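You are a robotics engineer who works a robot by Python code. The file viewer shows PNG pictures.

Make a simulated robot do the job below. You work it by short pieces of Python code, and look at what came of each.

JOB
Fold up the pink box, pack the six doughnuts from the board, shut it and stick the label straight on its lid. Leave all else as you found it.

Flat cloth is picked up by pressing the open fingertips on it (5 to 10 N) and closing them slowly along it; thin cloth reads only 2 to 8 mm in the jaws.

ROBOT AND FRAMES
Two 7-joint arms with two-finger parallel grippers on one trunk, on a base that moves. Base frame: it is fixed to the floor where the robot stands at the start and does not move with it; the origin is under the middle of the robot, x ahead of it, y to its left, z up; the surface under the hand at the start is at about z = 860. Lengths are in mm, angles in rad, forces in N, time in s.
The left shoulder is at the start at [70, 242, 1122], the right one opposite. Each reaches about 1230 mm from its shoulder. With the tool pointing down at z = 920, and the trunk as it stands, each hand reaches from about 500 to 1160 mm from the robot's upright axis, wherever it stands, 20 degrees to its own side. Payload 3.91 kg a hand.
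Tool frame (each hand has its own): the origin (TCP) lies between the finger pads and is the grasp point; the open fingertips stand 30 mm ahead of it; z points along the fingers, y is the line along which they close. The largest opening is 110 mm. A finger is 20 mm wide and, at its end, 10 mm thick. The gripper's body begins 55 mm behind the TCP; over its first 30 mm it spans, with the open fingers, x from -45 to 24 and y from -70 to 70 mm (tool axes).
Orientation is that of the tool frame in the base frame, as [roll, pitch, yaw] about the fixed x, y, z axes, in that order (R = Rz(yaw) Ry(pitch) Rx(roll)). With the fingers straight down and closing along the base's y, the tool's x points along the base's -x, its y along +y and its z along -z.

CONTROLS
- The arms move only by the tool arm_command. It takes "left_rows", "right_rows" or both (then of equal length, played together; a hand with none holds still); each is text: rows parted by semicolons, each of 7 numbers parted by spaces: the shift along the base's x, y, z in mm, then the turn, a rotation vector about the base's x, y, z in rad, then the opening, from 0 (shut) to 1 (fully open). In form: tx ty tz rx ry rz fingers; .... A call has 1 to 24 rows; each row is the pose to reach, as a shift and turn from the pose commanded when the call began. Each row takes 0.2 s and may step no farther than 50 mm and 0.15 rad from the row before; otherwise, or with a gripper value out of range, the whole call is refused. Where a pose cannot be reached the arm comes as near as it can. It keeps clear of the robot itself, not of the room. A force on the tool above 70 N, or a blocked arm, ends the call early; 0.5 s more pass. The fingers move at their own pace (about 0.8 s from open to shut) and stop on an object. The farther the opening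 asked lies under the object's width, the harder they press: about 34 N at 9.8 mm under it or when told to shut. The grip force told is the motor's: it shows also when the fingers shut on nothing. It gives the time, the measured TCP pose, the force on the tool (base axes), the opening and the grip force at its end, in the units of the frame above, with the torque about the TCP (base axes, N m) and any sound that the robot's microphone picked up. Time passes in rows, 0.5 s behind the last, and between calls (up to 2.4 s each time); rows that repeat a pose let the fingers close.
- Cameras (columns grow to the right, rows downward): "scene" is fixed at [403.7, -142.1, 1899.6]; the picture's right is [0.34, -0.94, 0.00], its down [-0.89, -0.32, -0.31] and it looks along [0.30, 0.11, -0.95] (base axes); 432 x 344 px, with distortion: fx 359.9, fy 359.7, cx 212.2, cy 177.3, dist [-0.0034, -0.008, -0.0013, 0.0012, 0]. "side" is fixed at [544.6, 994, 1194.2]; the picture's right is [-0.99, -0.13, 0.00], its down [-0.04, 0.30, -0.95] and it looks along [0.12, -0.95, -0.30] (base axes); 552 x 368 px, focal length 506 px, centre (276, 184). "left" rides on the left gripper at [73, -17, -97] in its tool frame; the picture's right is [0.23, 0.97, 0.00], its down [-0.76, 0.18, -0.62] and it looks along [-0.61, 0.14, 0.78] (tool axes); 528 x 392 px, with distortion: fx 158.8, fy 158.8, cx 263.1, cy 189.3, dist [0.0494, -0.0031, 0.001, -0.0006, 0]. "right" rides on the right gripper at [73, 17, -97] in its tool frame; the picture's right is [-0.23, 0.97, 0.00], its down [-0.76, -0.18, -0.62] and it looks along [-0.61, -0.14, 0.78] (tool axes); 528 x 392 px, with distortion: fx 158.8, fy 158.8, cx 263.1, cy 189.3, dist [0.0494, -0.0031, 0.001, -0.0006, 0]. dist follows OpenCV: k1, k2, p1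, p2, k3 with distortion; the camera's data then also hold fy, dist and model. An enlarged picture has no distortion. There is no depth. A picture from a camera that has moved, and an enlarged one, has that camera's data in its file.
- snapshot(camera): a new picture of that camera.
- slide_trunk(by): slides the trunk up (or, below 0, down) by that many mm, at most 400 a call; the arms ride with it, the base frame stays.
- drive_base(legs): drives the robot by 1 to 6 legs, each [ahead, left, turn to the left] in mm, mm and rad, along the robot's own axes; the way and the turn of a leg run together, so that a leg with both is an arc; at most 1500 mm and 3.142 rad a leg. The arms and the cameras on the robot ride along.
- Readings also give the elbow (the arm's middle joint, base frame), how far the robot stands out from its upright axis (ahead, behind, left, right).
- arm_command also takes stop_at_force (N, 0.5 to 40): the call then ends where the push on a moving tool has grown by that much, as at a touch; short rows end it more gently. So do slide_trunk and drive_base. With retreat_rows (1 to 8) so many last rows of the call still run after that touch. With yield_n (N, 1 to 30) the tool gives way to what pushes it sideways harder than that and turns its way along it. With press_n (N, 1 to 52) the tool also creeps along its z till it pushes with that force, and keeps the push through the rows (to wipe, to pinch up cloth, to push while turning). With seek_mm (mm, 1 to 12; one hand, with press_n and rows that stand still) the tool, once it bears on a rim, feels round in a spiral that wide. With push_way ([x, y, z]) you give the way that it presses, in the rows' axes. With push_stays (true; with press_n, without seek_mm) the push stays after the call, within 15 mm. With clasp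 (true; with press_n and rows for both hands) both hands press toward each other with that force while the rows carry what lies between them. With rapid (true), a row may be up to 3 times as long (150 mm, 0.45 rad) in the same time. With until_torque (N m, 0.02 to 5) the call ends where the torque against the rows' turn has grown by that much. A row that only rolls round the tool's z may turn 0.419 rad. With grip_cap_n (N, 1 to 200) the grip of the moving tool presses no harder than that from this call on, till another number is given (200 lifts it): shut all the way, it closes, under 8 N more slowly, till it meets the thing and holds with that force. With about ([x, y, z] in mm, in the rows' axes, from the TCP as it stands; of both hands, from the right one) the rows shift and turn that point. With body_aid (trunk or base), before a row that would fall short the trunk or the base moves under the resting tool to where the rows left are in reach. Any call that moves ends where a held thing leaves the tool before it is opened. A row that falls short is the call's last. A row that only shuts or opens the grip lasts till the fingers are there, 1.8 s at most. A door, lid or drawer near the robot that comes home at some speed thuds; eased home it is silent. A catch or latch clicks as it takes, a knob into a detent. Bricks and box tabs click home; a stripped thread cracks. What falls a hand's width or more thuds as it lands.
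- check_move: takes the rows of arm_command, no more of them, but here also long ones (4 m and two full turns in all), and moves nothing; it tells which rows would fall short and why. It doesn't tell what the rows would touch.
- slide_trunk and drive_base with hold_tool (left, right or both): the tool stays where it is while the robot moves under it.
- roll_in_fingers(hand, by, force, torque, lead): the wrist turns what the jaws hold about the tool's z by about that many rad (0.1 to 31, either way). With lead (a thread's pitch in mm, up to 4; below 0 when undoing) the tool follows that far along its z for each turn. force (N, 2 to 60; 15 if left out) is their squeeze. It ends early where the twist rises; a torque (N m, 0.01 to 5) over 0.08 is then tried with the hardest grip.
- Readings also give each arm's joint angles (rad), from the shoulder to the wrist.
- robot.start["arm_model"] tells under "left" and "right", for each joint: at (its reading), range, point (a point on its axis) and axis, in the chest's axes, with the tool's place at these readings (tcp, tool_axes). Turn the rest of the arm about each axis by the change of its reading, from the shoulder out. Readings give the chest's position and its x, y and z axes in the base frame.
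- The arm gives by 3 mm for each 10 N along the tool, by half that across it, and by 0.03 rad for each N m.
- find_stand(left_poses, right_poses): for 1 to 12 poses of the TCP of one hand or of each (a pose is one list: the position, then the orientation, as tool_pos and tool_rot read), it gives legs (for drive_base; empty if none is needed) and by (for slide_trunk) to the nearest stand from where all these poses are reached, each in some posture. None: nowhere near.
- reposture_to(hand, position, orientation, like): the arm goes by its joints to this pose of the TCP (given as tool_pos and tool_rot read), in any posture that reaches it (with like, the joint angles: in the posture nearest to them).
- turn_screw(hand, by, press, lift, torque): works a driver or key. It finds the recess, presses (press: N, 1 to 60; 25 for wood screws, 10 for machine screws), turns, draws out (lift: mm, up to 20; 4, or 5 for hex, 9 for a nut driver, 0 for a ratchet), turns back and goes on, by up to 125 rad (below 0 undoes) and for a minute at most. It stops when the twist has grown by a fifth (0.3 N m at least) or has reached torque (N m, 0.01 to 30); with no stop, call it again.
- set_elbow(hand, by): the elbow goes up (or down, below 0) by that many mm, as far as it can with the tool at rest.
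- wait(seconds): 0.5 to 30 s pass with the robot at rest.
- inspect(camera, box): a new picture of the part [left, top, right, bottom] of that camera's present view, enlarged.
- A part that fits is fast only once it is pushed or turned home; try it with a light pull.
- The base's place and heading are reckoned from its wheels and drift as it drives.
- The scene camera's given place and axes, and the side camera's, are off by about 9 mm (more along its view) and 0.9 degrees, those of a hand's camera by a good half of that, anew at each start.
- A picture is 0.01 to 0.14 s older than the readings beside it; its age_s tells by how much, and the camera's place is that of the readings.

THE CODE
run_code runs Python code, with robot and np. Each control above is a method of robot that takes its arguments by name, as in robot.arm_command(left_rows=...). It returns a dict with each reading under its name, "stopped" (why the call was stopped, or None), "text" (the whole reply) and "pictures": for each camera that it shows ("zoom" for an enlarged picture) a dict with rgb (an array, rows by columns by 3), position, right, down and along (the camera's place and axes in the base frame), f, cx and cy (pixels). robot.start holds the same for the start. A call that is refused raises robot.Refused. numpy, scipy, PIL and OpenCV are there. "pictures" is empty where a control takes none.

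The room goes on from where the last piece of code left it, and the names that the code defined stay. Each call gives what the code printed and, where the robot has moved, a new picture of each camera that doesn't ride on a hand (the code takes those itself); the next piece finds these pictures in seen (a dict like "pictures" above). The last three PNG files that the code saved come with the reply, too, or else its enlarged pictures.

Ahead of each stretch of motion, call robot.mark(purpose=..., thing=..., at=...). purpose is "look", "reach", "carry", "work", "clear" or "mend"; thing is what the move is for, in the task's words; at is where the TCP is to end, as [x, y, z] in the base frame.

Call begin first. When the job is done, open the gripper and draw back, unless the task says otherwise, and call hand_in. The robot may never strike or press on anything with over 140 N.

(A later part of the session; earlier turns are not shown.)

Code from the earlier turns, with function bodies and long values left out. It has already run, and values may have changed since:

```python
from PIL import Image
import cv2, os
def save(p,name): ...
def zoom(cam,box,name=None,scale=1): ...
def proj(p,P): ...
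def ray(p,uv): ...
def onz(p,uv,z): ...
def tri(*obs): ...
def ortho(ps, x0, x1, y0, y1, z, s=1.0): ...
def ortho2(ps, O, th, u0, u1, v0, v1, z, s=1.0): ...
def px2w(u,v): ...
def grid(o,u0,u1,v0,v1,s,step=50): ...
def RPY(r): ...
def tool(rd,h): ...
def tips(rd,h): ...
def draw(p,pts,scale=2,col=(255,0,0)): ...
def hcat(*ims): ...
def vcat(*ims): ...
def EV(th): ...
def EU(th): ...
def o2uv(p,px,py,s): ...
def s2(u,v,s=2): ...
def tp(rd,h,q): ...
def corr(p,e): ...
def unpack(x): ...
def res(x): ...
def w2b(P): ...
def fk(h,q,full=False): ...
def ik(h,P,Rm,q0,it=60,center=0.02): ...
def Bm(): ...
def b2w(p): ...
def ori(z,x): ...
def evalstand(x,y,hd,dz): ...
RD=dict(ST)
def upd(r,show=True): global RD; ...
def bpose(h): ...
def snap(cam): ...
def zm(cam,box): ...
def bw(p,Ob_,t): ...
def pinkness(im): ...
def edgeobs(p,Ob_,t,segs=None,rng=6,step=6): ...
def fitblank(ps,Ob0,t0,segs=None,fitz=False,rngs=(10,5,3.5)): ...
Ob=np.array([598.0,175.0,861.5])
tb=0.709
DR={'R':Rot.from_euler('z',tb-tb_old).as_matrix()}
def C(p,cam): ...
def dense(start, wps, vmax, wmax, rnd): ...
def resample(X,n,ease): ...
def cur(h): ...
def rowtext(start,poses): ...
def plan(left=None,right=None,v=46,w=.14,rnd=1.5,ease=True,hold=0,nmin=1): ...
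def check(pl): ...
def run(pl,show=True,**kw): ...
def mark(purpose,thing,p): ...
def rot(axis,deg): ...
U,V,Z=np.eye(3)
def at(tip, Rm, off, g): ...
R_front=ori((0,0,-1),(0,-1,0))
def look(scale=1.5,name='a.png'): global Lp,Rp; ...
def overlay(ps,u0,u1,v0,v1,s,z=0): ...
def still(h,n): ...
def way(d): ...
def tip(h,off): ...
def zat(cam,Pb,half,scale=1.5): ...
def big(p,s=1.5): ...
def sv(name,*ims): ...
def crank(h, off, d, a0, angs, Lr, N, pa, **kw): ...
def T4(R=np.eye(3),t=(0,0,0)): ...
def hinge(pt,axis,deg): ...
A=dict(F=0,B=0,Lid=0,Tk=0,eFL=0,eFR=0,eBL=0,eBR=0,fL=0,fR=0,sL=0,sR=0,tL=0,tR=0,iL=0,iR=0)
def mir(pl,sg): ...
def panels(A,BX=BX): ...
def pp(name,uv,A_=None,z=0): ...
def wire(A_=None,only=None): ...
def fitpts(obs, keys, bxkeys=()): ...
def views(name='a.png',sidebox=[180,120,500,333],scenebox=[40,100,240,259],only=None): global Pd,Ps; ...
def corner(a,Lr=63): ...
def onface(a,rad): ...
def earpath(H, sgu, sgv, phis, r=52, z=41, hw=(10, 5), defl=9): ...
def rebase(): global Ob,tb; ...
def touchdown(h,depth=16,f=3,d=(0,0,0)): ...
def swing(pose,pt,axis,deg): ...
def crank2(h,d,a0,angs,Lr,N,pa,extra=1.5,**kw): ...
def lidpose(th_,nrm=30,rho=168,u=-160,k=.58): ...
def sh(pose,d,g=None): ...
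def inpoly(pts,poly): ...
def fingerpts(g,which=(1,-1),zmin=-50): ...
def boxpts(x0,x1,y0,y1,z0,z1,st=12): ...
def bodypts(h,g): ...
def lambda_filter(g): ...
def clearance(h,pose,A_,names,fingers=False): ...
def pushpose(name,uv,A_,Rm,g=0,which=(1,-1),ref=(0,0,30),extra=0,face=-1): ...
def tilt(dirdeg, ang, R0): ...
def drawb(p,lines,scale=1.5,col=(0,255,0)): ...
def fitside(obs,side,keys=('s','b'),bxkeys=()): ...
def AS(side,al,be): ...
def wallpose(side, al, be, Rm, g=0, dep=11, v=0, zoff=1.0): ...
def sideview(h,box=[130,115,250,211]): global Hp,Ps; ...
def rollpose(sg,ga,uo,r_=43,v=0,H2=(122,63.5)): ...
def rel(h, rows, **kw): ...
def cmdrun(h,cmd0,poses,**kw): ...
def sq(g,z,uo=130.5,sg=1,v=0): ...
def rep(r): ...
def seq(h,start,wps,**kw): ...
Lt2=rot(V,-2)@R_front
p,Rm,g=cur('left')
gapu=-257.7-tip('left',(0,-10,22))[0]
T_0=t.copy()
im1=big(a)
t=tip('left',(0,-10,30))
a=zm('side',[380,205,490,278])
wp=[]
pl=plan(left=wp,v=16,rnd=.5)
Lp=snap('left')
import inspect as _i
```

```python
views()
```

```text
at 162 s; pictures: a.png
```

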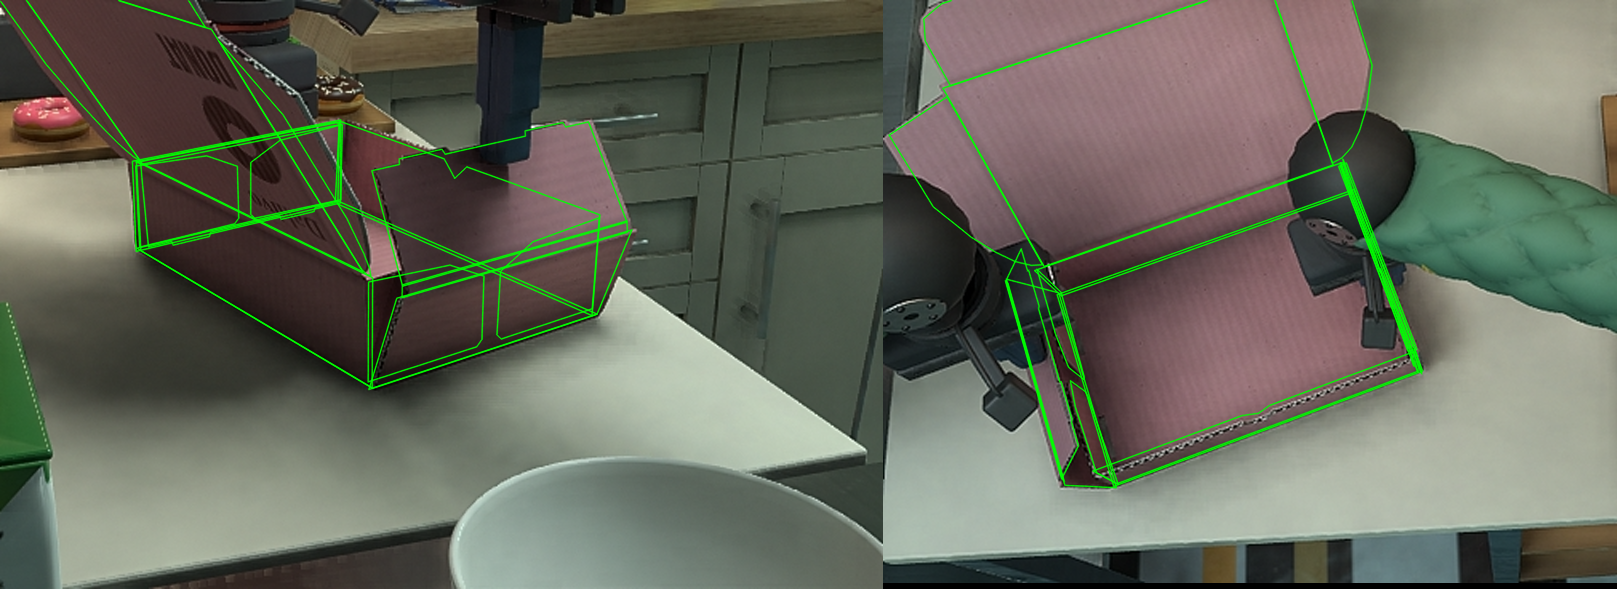

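```python
wps=[wallpose('L',al,be,R_front,g=g,dep=d) for al,be,g,d in [(76,50,4,8),(83,52,16,8.5),(89,55,30,8.5),(90,63,46,8.5),(90,72,57,8.5),(90,80,57,8.5),(90,87,57,8.5)]]
for w_,(al,be) in zip(wps,[(76,50),(83,52),(89,55),(90,63),(90,72),(90,80),(90,87)]): print(np.round(w_[0],1),w_[2],clearance('left',w_,AS('L',al,be),['Lid','fL','Tk','F','B'],True))
pl=plan(left=wps,v=9,rnd=.5,hold=1)
print(len(pl['left']))
mark('work','left side wall of the pink box',wps[-1][0])
r=run(pl)
A.update(AS('L',90,87))
views()
```

```text
[-123.8   -0.5  139.1] 4 {}
[-115.4   -0.5  134.9] 16 {}
[-109.6   -0.5  129. ] 30 {}
[-111.6   -0.5  122. ] 46 {}
[-113.3   -0.5  114.4] 57 {}
[-111.    -0.5  107.3] 57 {}
[-109.9   -0.5  100.8] 57 {}
9
t=164.4 stopped=None
 L tcp [-111.4    0.9  100.6] z [ 0.005 -0.002 -1.   ] gap 57.4 F [0.  2.1 1.9] T [ 0.05 -0.07  0.07] g 0 elb [-608.  -64.  240.]
 R tcp [126.1  -0.6  31.6] z [-0.005  0.009 -1.   ] gap 8.8 F [ 1.7  0.6 24.6] T [ 1.03 -0.22 -0.18] g 34 elb [ 479. -362.  233.]
at 165 s; pictures: scene, side, a.png
```

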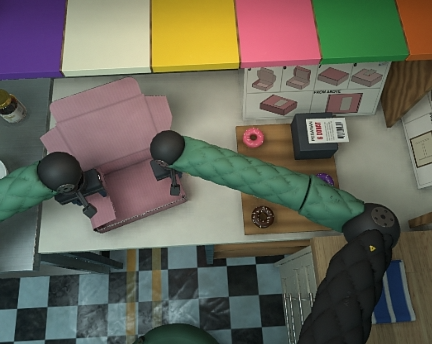

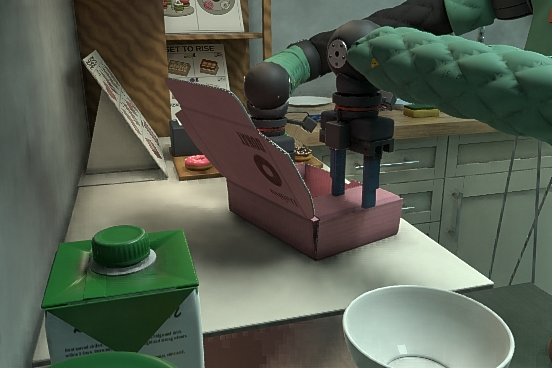

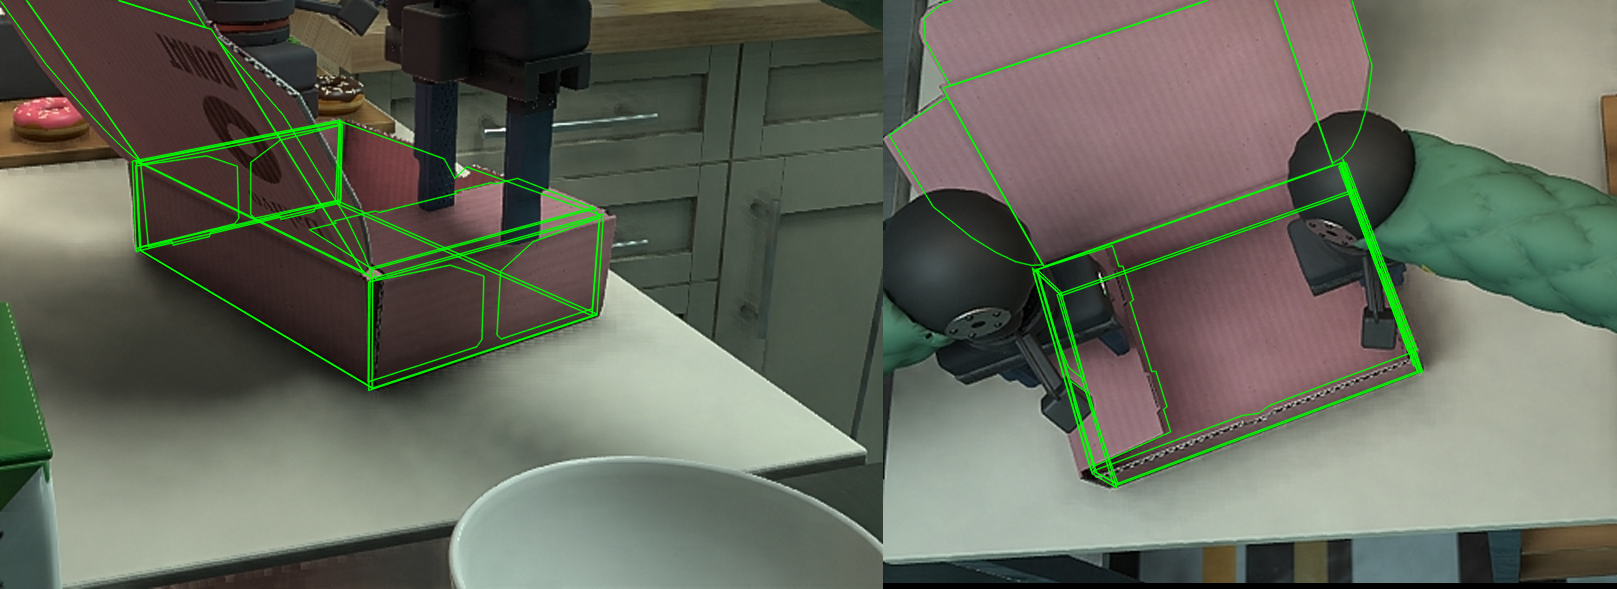

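```python
Lp=snap('left'); Pz=zm('side',[300,150,420,230])
sv('a.png',drawb(Lp,wire(),1.6),drawb(Pz,wire(),1.5))
sv('b.png',big(Lp,1.6),big(Pz,1.5))
for ga,uo in [(0,137.5),(10,136),(20,133.5),(32,131),(45,130),(58,130),(68,130)]:
    p=rollpose(-1,ga,uo,43.5); print(ga,np.round(p[0],1),round(p[2],1))
```

```text
0 [-108.     0.    95.5] 59.0
10 [-107.5    0.    87.9] 57.1
20 [-107.1    0.    80.5] 52.9
32 [-107.7    0.    72.2] 46.7
45 [-110.1    0.    64.3] 39.8
58 [-113.8    0.    57.9] 32.3
68 [-117.2    0.    54.2] 25.7
at 165 s; pictures: a.png, b.png
```

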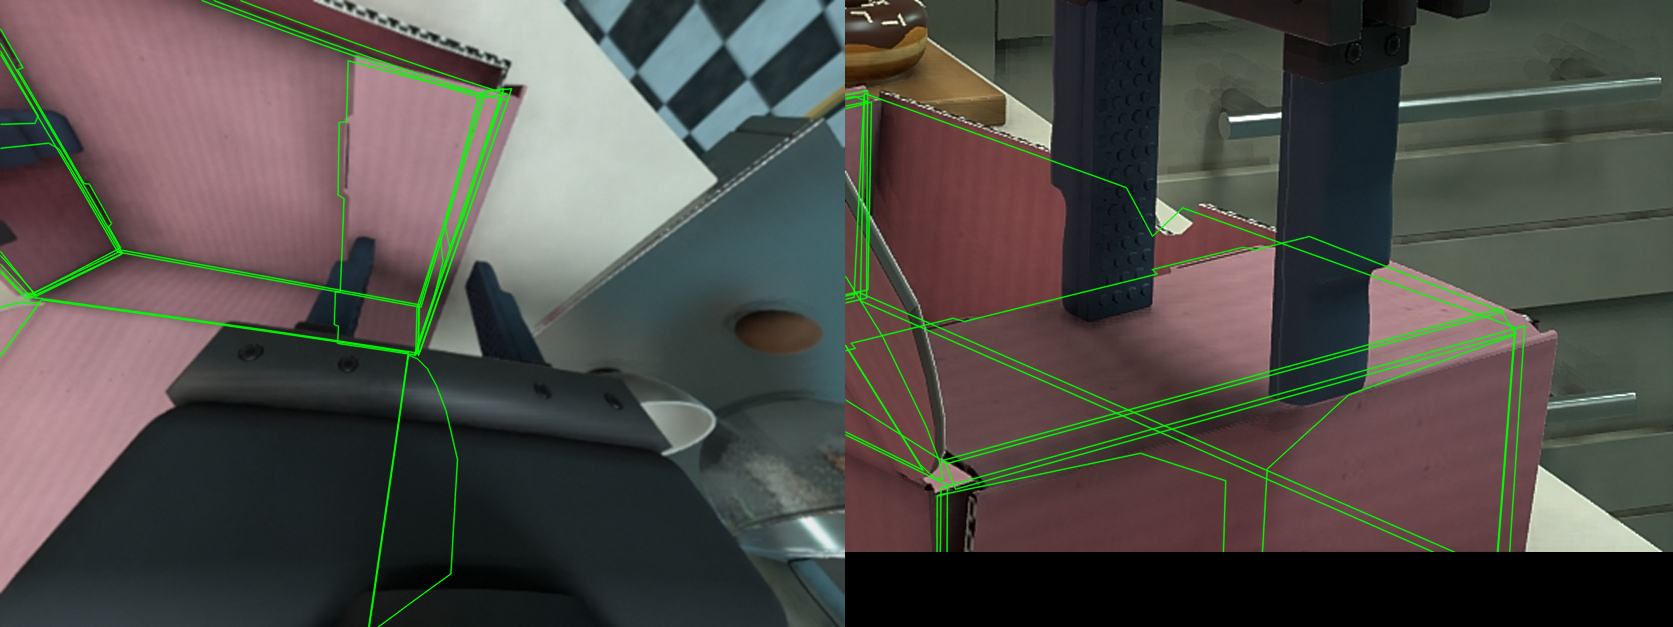

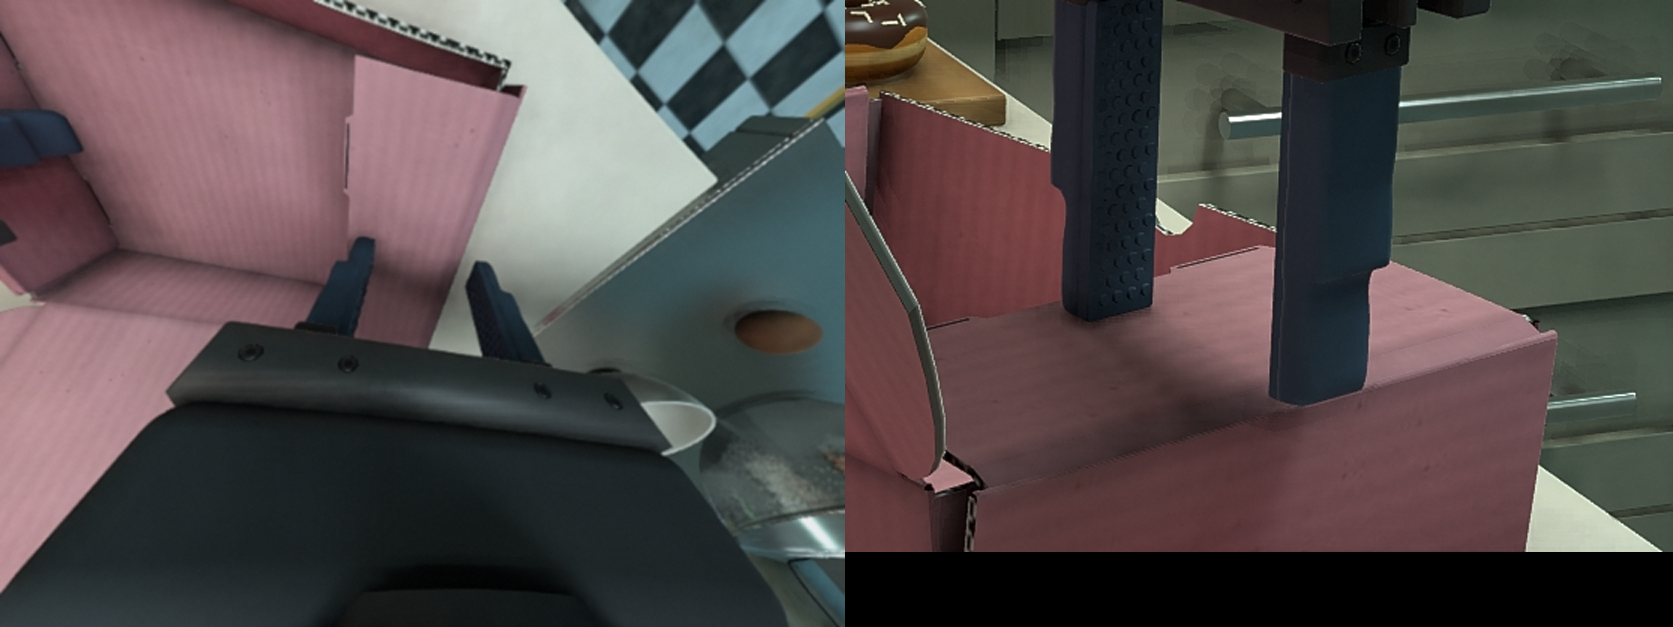

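```python
wps=[rollpose(-1,ga,uo,r_) for ga,uo,r_ in [(0,141,42.5),(10,139.5,43),(20,135,43.5),(32,131.5,43.5),(45,130,43.5),(58,130,43.5)]]
pl=plan(left=wps,v=6,rnd=.5,hold=1)
mark('work','left side wall of the pink box',wps[-1][0])
r=run(pl)
A.update(AS('L',90,148))
Lp=snap('left'); Pz=zm('scene',[60,150,160,230])
sv('a.png',drawb(Lp,wire(),1.6),drawb(Pz,wire(),1.7))
sv('b.png',big(Lp,1.6),big(Pz,1.7))
```

```text
t=166.6 stopped=None
 L tcp [-112.1   -1.    56.7] z [-0.003  0.001 -1.   ] gap 32.8 F [ 2.8 -1.3  2.7] T [-0.02 -0.13  0.01] g 0 elb [-610.  -74.  223.]
 R tcp [126.1  -0.6  31.6] z [-0.005  0.009 -1.   ] gap 8.8 F [ 1.1 -1.6 24.7] T [ 1.26  0.03 -0.19] g 34 elb [ 479. -362.  233.]
at 167 s; pictures: scene, side, a.png, b.png
```

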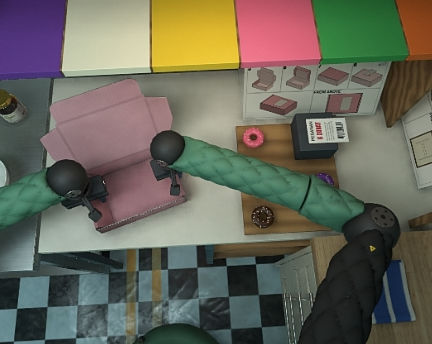

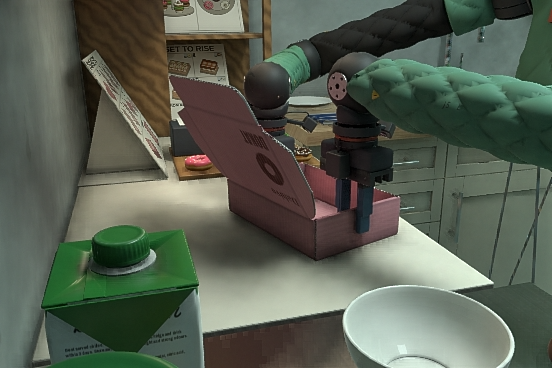

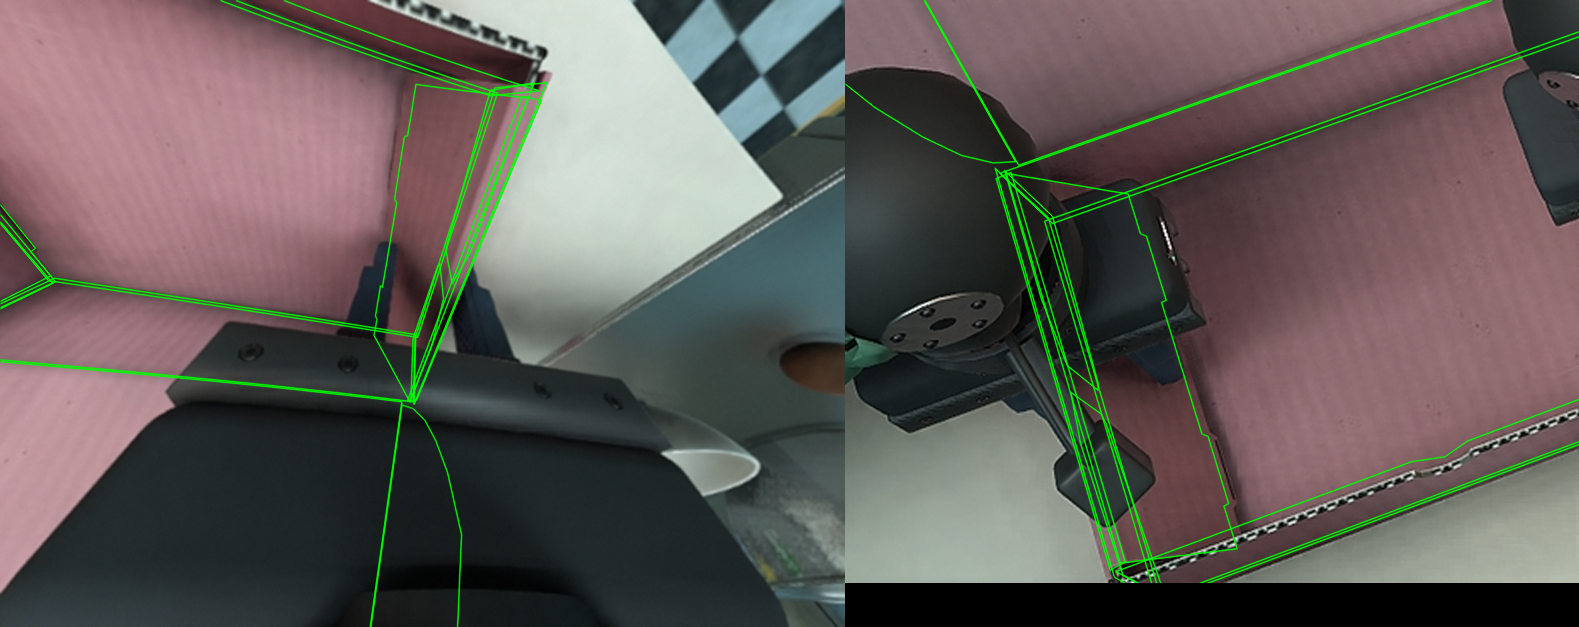

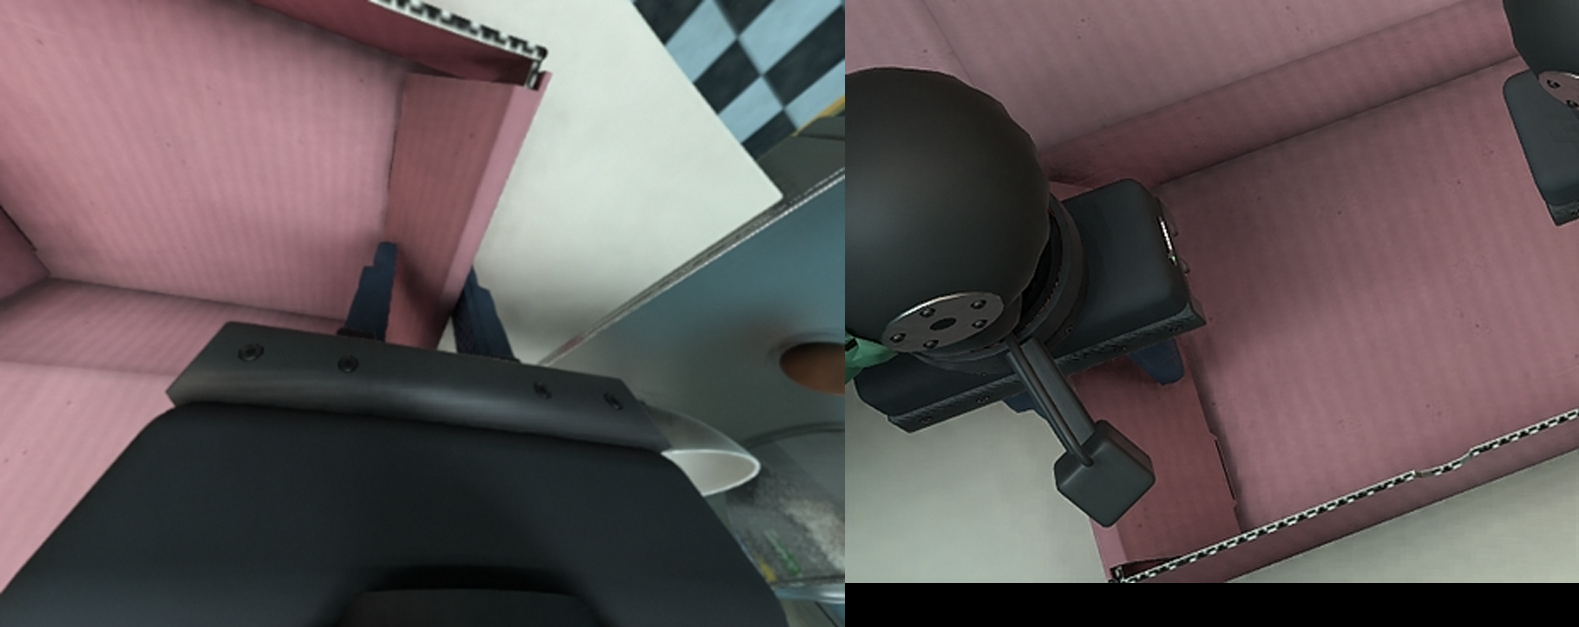

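```python
S=lambda g,z,uo=130.5: sq(g,z,uo,-1,0)
wps=[S(32,17,131.5),S(32,9,131.5),S(32,6,131.5)]
a=seq('left',cur('left'),wps,v=6,rnd=.3,ease=False)
a+= [S(27,6,131),S(22,6),S(17,6.3),S(13,6.6)]
p10=S(10,6.6)
a+= [(p10[0],p10[1],8),(p10[0],p10[1],3),(p10[0],p10[1],0),(p10[0],p10[1],0)]
mark('work','left side wall of the pink box',p10[0])
r=run({'left':a})
A.update(AS('L',90,180))
Lp=snap('left'); Pz=zm('side',[280,170,420,263])
sv('a.png',big(Lp,1.6),big(Pz,1.5))
```

```text
t=169.1 stopped=None
 L tcp [-125.4   -0.2   40.7] z [ 0.001  0.    -1.   ] gap 8.8 F [ 7.7 -2.5 12.4] T [-0.18  0.12  0.04] g 34 elb [-620.  -80.  216.]
 R tcp [125.7  -0.7  31.6] z [-0.005  0.009 -1.   ] gap 8.8 F [-1.   1.2 25. ] T [-0.84  0.12  0.03] g 35 elb [ 483. -361.  232.]
at 169 s; pictures: scene, side, a.png
```

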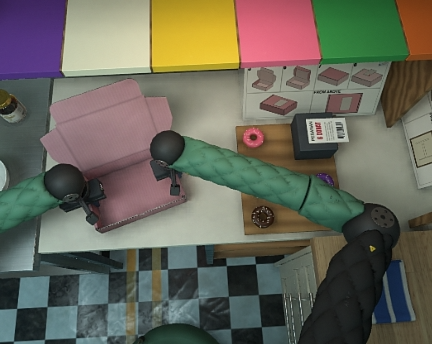

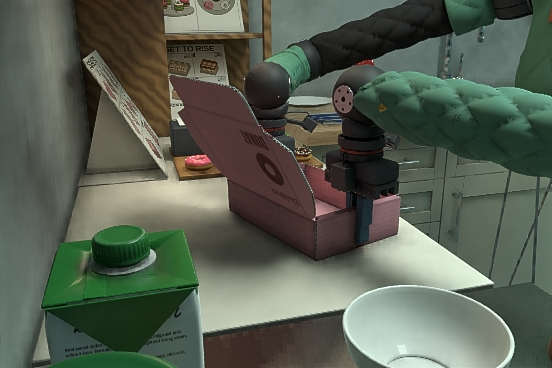

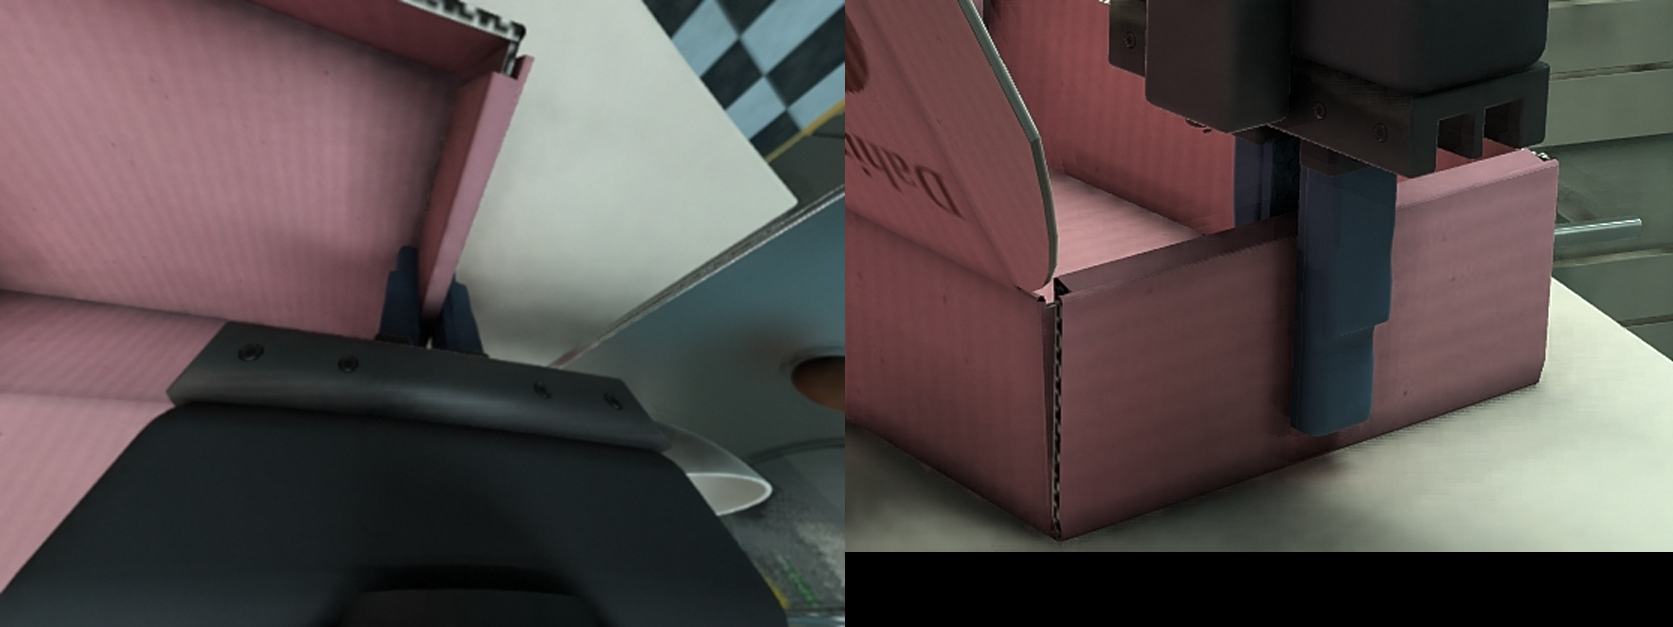

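```python
mark('work','left side wall of the pink box',(-125.5,0,32))
r=rel('left',[((0,0,-1.5),0),((0,0,-3),0),((0,0,-4.5),0),((0,0,-6),0),((0,0,-7.5),0),((0,0,-7.5),0)],grip_cap_n=10)
Lp=snap('left'); Pz=zm('side',[280,170,420,263])
sv('a.png',big(Lp,1.6),big(Pz,1.5))
```

```text
t=170.5 stopped=None
 L tcp [-124.1   -0.9   33.6] z [ 0.001  0.003 -1.   ] gap 9.6 F [ 7.3 -0.3 13.9] T [-0.02  0.13  0.  ] g 10 elb [-621.  -83.  213.]
 R tcp [125.7  -0.8  31.6] z [-0.005  0.009 -1.   ] gap 8.8 F [ 0.4 -1.5 24.8] T [ 0.23  0.09 -0.05] g 34 elb [ 483. -361.  232.] 
  >>> heard: click, click
at 171 s; pictures: scene, side, a.png
```

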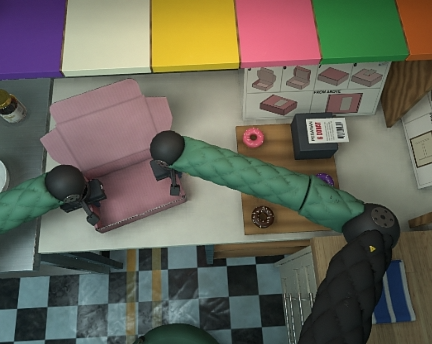

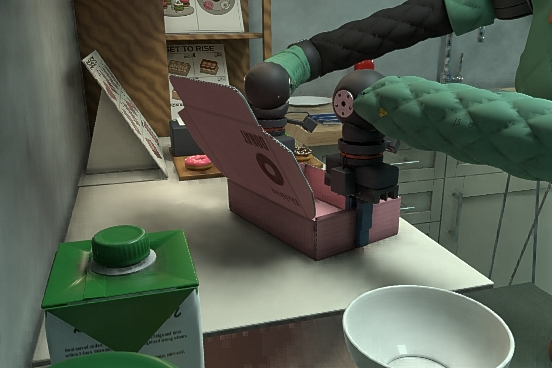

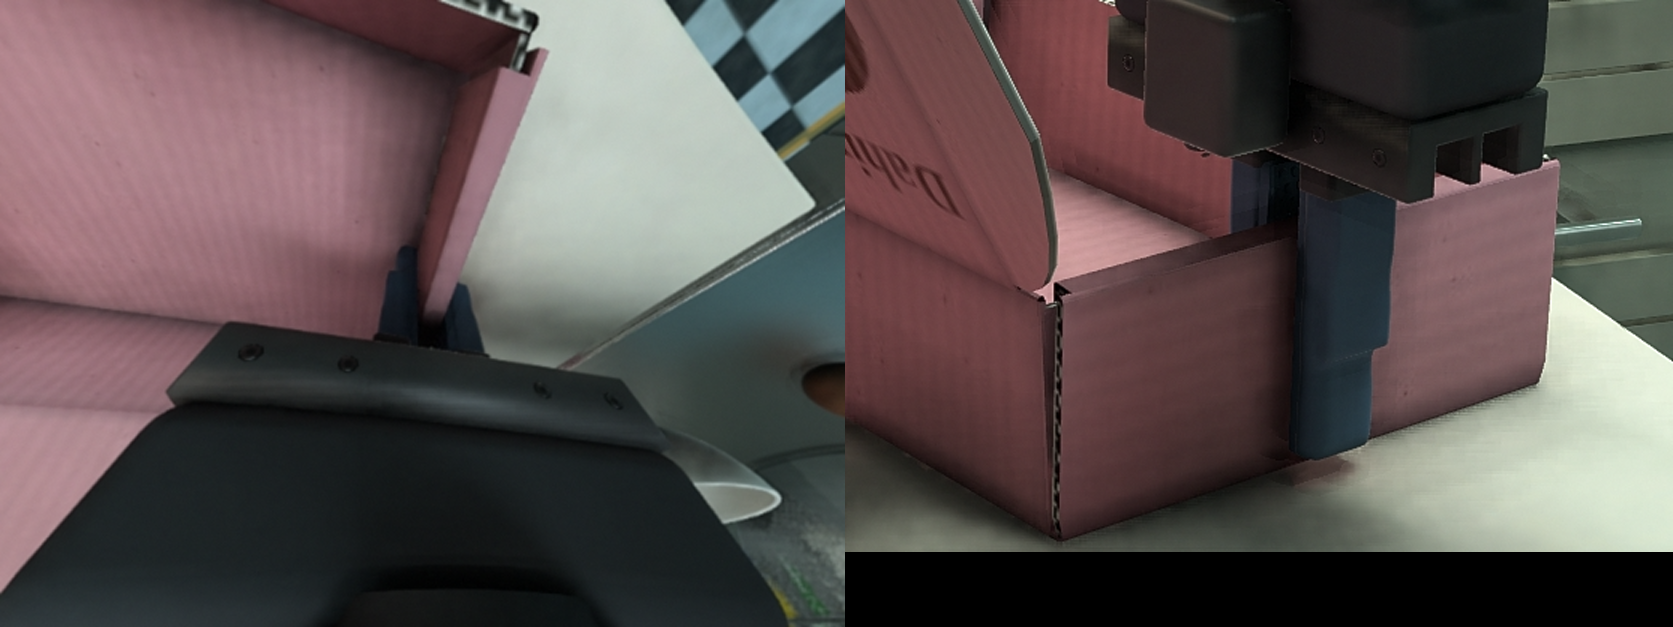

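```python
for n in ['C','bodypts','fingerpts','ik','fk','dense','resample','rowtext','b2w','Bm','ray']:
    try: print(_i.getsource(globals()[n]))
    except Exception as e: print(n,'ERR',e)
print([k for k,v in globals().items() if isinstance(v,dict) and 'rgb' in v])
print(RD['text'])
p0=C(robot.start['pictures']['scene'],'scene')
im=cv2.resize(p0['rgb'][100:245,225:365],None,fx=5,fy=5,interpolation=cv2.INTER_CUBIC)
Pz=zm('scene',[225,110,365,235])
sv('a.png',im,big(Pz,1.8))
```

```text
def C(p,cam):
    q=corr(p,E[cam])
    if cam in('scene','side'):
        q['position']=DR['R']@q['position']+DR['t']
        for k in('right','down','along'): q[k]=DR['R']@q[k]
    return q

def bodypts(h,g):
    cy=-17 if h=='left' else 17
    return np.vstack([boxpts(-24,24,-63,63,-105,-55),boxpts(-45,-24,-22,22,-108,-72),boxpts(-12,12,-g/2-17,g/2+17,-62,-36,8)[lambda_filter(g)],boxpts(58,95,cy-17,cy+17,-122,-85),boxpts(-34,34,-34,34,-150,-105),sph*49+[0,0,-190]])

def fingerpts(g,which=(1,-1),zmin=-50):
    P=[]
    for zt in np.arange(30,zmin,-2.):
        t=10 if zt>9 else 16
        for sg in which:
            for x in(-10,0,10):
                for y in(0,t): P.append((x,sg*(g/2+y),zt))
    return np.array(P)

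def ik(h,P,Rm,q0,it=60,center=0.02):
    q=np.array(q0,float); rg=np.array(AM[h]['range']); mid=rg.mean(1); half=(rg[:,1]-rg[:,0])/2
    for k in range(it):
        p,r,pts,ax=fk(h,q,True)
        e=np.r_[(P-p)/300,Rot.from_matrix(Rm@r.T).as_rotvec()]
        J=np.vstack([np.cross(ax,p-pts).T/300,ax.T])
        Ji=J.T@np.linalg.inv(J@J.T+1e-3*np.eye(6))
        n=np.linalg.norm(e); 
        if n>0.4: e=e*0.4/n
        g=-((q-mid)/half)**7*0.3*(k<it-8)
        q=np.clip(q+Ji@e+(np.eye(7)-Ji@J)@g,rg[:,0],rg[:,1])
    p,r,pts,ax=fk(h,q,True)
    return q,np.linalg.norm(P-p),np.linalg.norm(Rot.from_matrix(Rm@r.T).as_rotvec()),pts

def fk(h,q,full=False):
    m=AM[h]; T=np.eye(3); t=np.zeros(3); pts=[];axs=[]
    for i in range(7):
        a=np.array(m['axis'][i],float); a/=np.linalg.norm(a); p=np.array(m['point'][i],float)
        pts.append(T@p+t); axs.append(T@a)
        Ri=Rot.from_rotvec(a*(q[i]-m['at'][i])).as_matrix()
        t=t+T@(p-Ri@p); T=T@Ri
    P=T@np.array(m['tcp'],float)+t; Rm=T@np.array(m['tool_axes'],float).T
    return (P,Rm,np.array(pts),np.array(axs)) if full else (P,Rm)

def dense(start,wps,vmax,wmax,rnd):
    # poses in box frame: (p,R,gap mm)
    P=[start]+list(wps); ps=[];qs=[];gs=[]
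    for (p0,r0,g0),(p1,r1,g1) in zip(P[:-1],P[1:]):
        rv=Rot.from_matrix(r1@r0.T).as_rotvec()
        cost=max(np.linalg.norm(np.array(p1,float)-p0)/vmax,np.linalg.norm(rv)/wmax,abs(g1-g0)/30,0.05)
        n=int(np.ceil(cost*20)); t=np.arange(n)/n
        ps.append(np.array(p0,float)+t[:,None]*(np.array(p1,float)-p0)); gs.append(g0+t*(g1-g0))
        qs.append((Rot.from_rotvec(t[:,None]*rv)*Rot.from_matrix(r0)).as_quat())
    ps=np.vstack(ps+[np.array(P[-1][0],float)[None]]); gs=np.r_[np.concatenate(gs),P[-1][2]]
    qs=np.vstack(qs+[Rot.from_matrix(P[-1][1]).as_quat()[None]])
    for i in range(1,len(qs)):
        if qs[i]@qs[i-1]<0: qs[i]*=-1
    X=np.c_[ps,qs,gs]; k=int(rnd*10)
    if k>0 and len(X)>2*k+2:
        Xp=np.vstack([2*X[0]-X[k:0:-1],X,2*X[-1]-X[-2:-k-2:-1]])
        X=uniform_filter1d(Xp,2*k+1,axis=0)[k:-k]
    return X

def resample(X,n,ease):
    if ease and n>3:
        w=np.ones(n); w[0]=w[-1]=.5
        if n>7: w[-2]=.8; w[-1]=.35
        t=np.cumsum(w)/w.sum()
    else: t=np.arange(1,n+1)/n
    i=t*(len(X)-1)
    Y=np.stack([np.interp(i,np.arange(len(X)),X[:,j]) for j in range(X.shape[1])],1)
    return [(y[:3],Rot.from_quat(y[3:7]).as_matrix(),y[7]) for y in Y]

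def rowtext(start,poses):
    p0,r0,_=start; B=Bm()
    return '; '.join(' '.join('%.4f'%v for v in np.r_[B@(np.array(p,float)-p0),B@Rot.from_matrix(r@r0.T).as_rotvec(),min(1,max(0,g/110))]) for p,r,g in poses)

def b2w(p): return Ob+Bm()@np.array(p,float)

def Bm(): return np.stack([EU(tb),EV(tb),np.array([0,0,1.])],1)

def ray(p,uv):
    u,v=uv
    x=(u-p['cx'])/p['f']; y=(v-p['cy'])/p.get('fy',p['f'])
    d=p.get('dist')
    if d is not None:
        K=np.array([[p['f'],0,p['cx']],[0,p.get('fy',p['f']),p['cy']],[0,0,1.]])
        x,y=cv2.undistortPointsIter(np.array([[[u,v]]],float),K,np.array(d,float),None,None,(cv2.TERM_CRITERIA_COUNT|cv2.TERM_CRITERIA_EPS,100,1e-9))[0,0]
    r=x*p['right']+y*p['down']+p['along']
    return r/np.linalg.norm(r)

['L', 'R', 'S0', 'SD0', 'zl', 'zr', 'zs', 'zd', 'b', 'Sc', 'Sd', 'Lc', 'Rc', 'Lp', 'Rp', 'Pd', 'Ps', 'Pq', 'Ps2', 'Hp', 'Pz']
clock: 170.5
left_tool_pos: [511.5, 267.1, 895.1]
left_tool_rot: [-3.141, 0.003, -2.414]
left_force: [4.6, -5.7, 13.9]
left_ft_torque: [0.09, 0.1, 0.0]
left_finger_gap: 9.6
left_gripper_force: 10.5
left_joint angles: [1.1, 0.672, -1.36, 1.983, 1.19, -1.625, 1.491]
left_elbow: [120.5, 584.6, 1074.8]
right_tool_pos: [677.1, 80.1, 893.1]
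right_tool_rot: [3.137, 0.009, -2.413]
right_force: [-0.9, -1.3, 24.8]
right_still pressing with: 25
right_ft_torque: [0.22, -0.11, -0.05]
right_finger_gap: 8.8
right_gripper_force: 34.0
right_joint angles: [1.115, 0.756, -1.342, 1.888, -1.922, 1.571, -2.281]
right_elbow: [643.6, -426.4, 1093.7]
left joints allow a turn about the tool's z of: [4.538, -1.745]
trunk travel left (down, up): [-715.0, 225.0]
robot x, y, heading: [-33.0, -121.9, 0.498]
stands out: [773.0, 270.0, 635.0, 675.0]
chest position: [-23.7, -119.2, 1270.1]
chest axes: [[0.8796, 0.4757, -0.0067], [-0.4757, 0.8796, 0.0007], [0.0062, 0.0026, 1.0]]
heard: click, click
at 171 s; pictures: a.png
```

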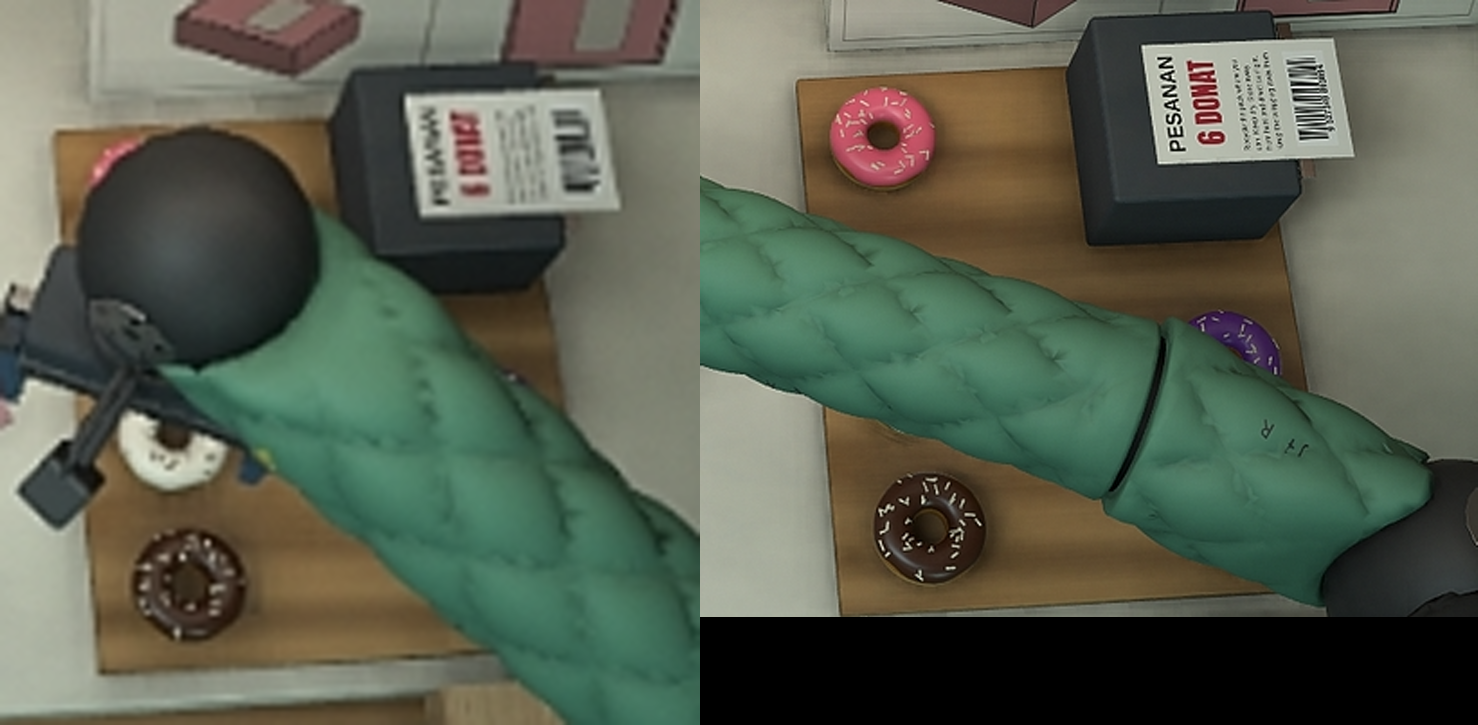

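```python
ims=[]
for k in ['S0','zs','b','Sc','Pq','Ps2']:
    p=globals()[k]; print(k,p['rgb'].shape,np.round(p['position']),round(p['f']))
    ims.append(cv2.resize(p['rgb'],(500,400)))
Image.fromarray(np.vstack([np.hstack(ims[:3]),np.hstack(ims[3:])])).save('a.png')
Pk=zm('side',[160,125,250,185]); Pc=zm('side',[260,120,350,180])
sv('b.png',big(Pk,1.5),big(Pc,1.5))
Pz1=zm('scene',[232,118,304,175]); Pz2=zm('scene',[232,180,304,237])
sv('c.png',big(Pz1,1.8),big(Pz2,1.8))
print(DR)
```

```text
S0 (344, 432, 3) [ 404. -142. 1900.] 360
zs (343, 432, 3) [ 404. -142. 1900.] 1712
b (343, 432, 3) [ 396. -133. 1886.] 3844
Sc (344, 432, 3) [ 397. -136. 1886.] 360
Pq (368, 552, 3) [ 537.  993. 1193.] 2326
Ps2 (343, 432, 3) [ 396. -133. 1886.] 1534
{'R': array([[ 1.   , -0.003,  0.   ],
       [ 0.003,  1.   ,  0.   ],
       [ 0.   ,  0.   ,  1.   ]]), 't': array([-0.818,  2.674,  0.   ])}
at 171 s; pictures: a.png, b.png, c.png
```

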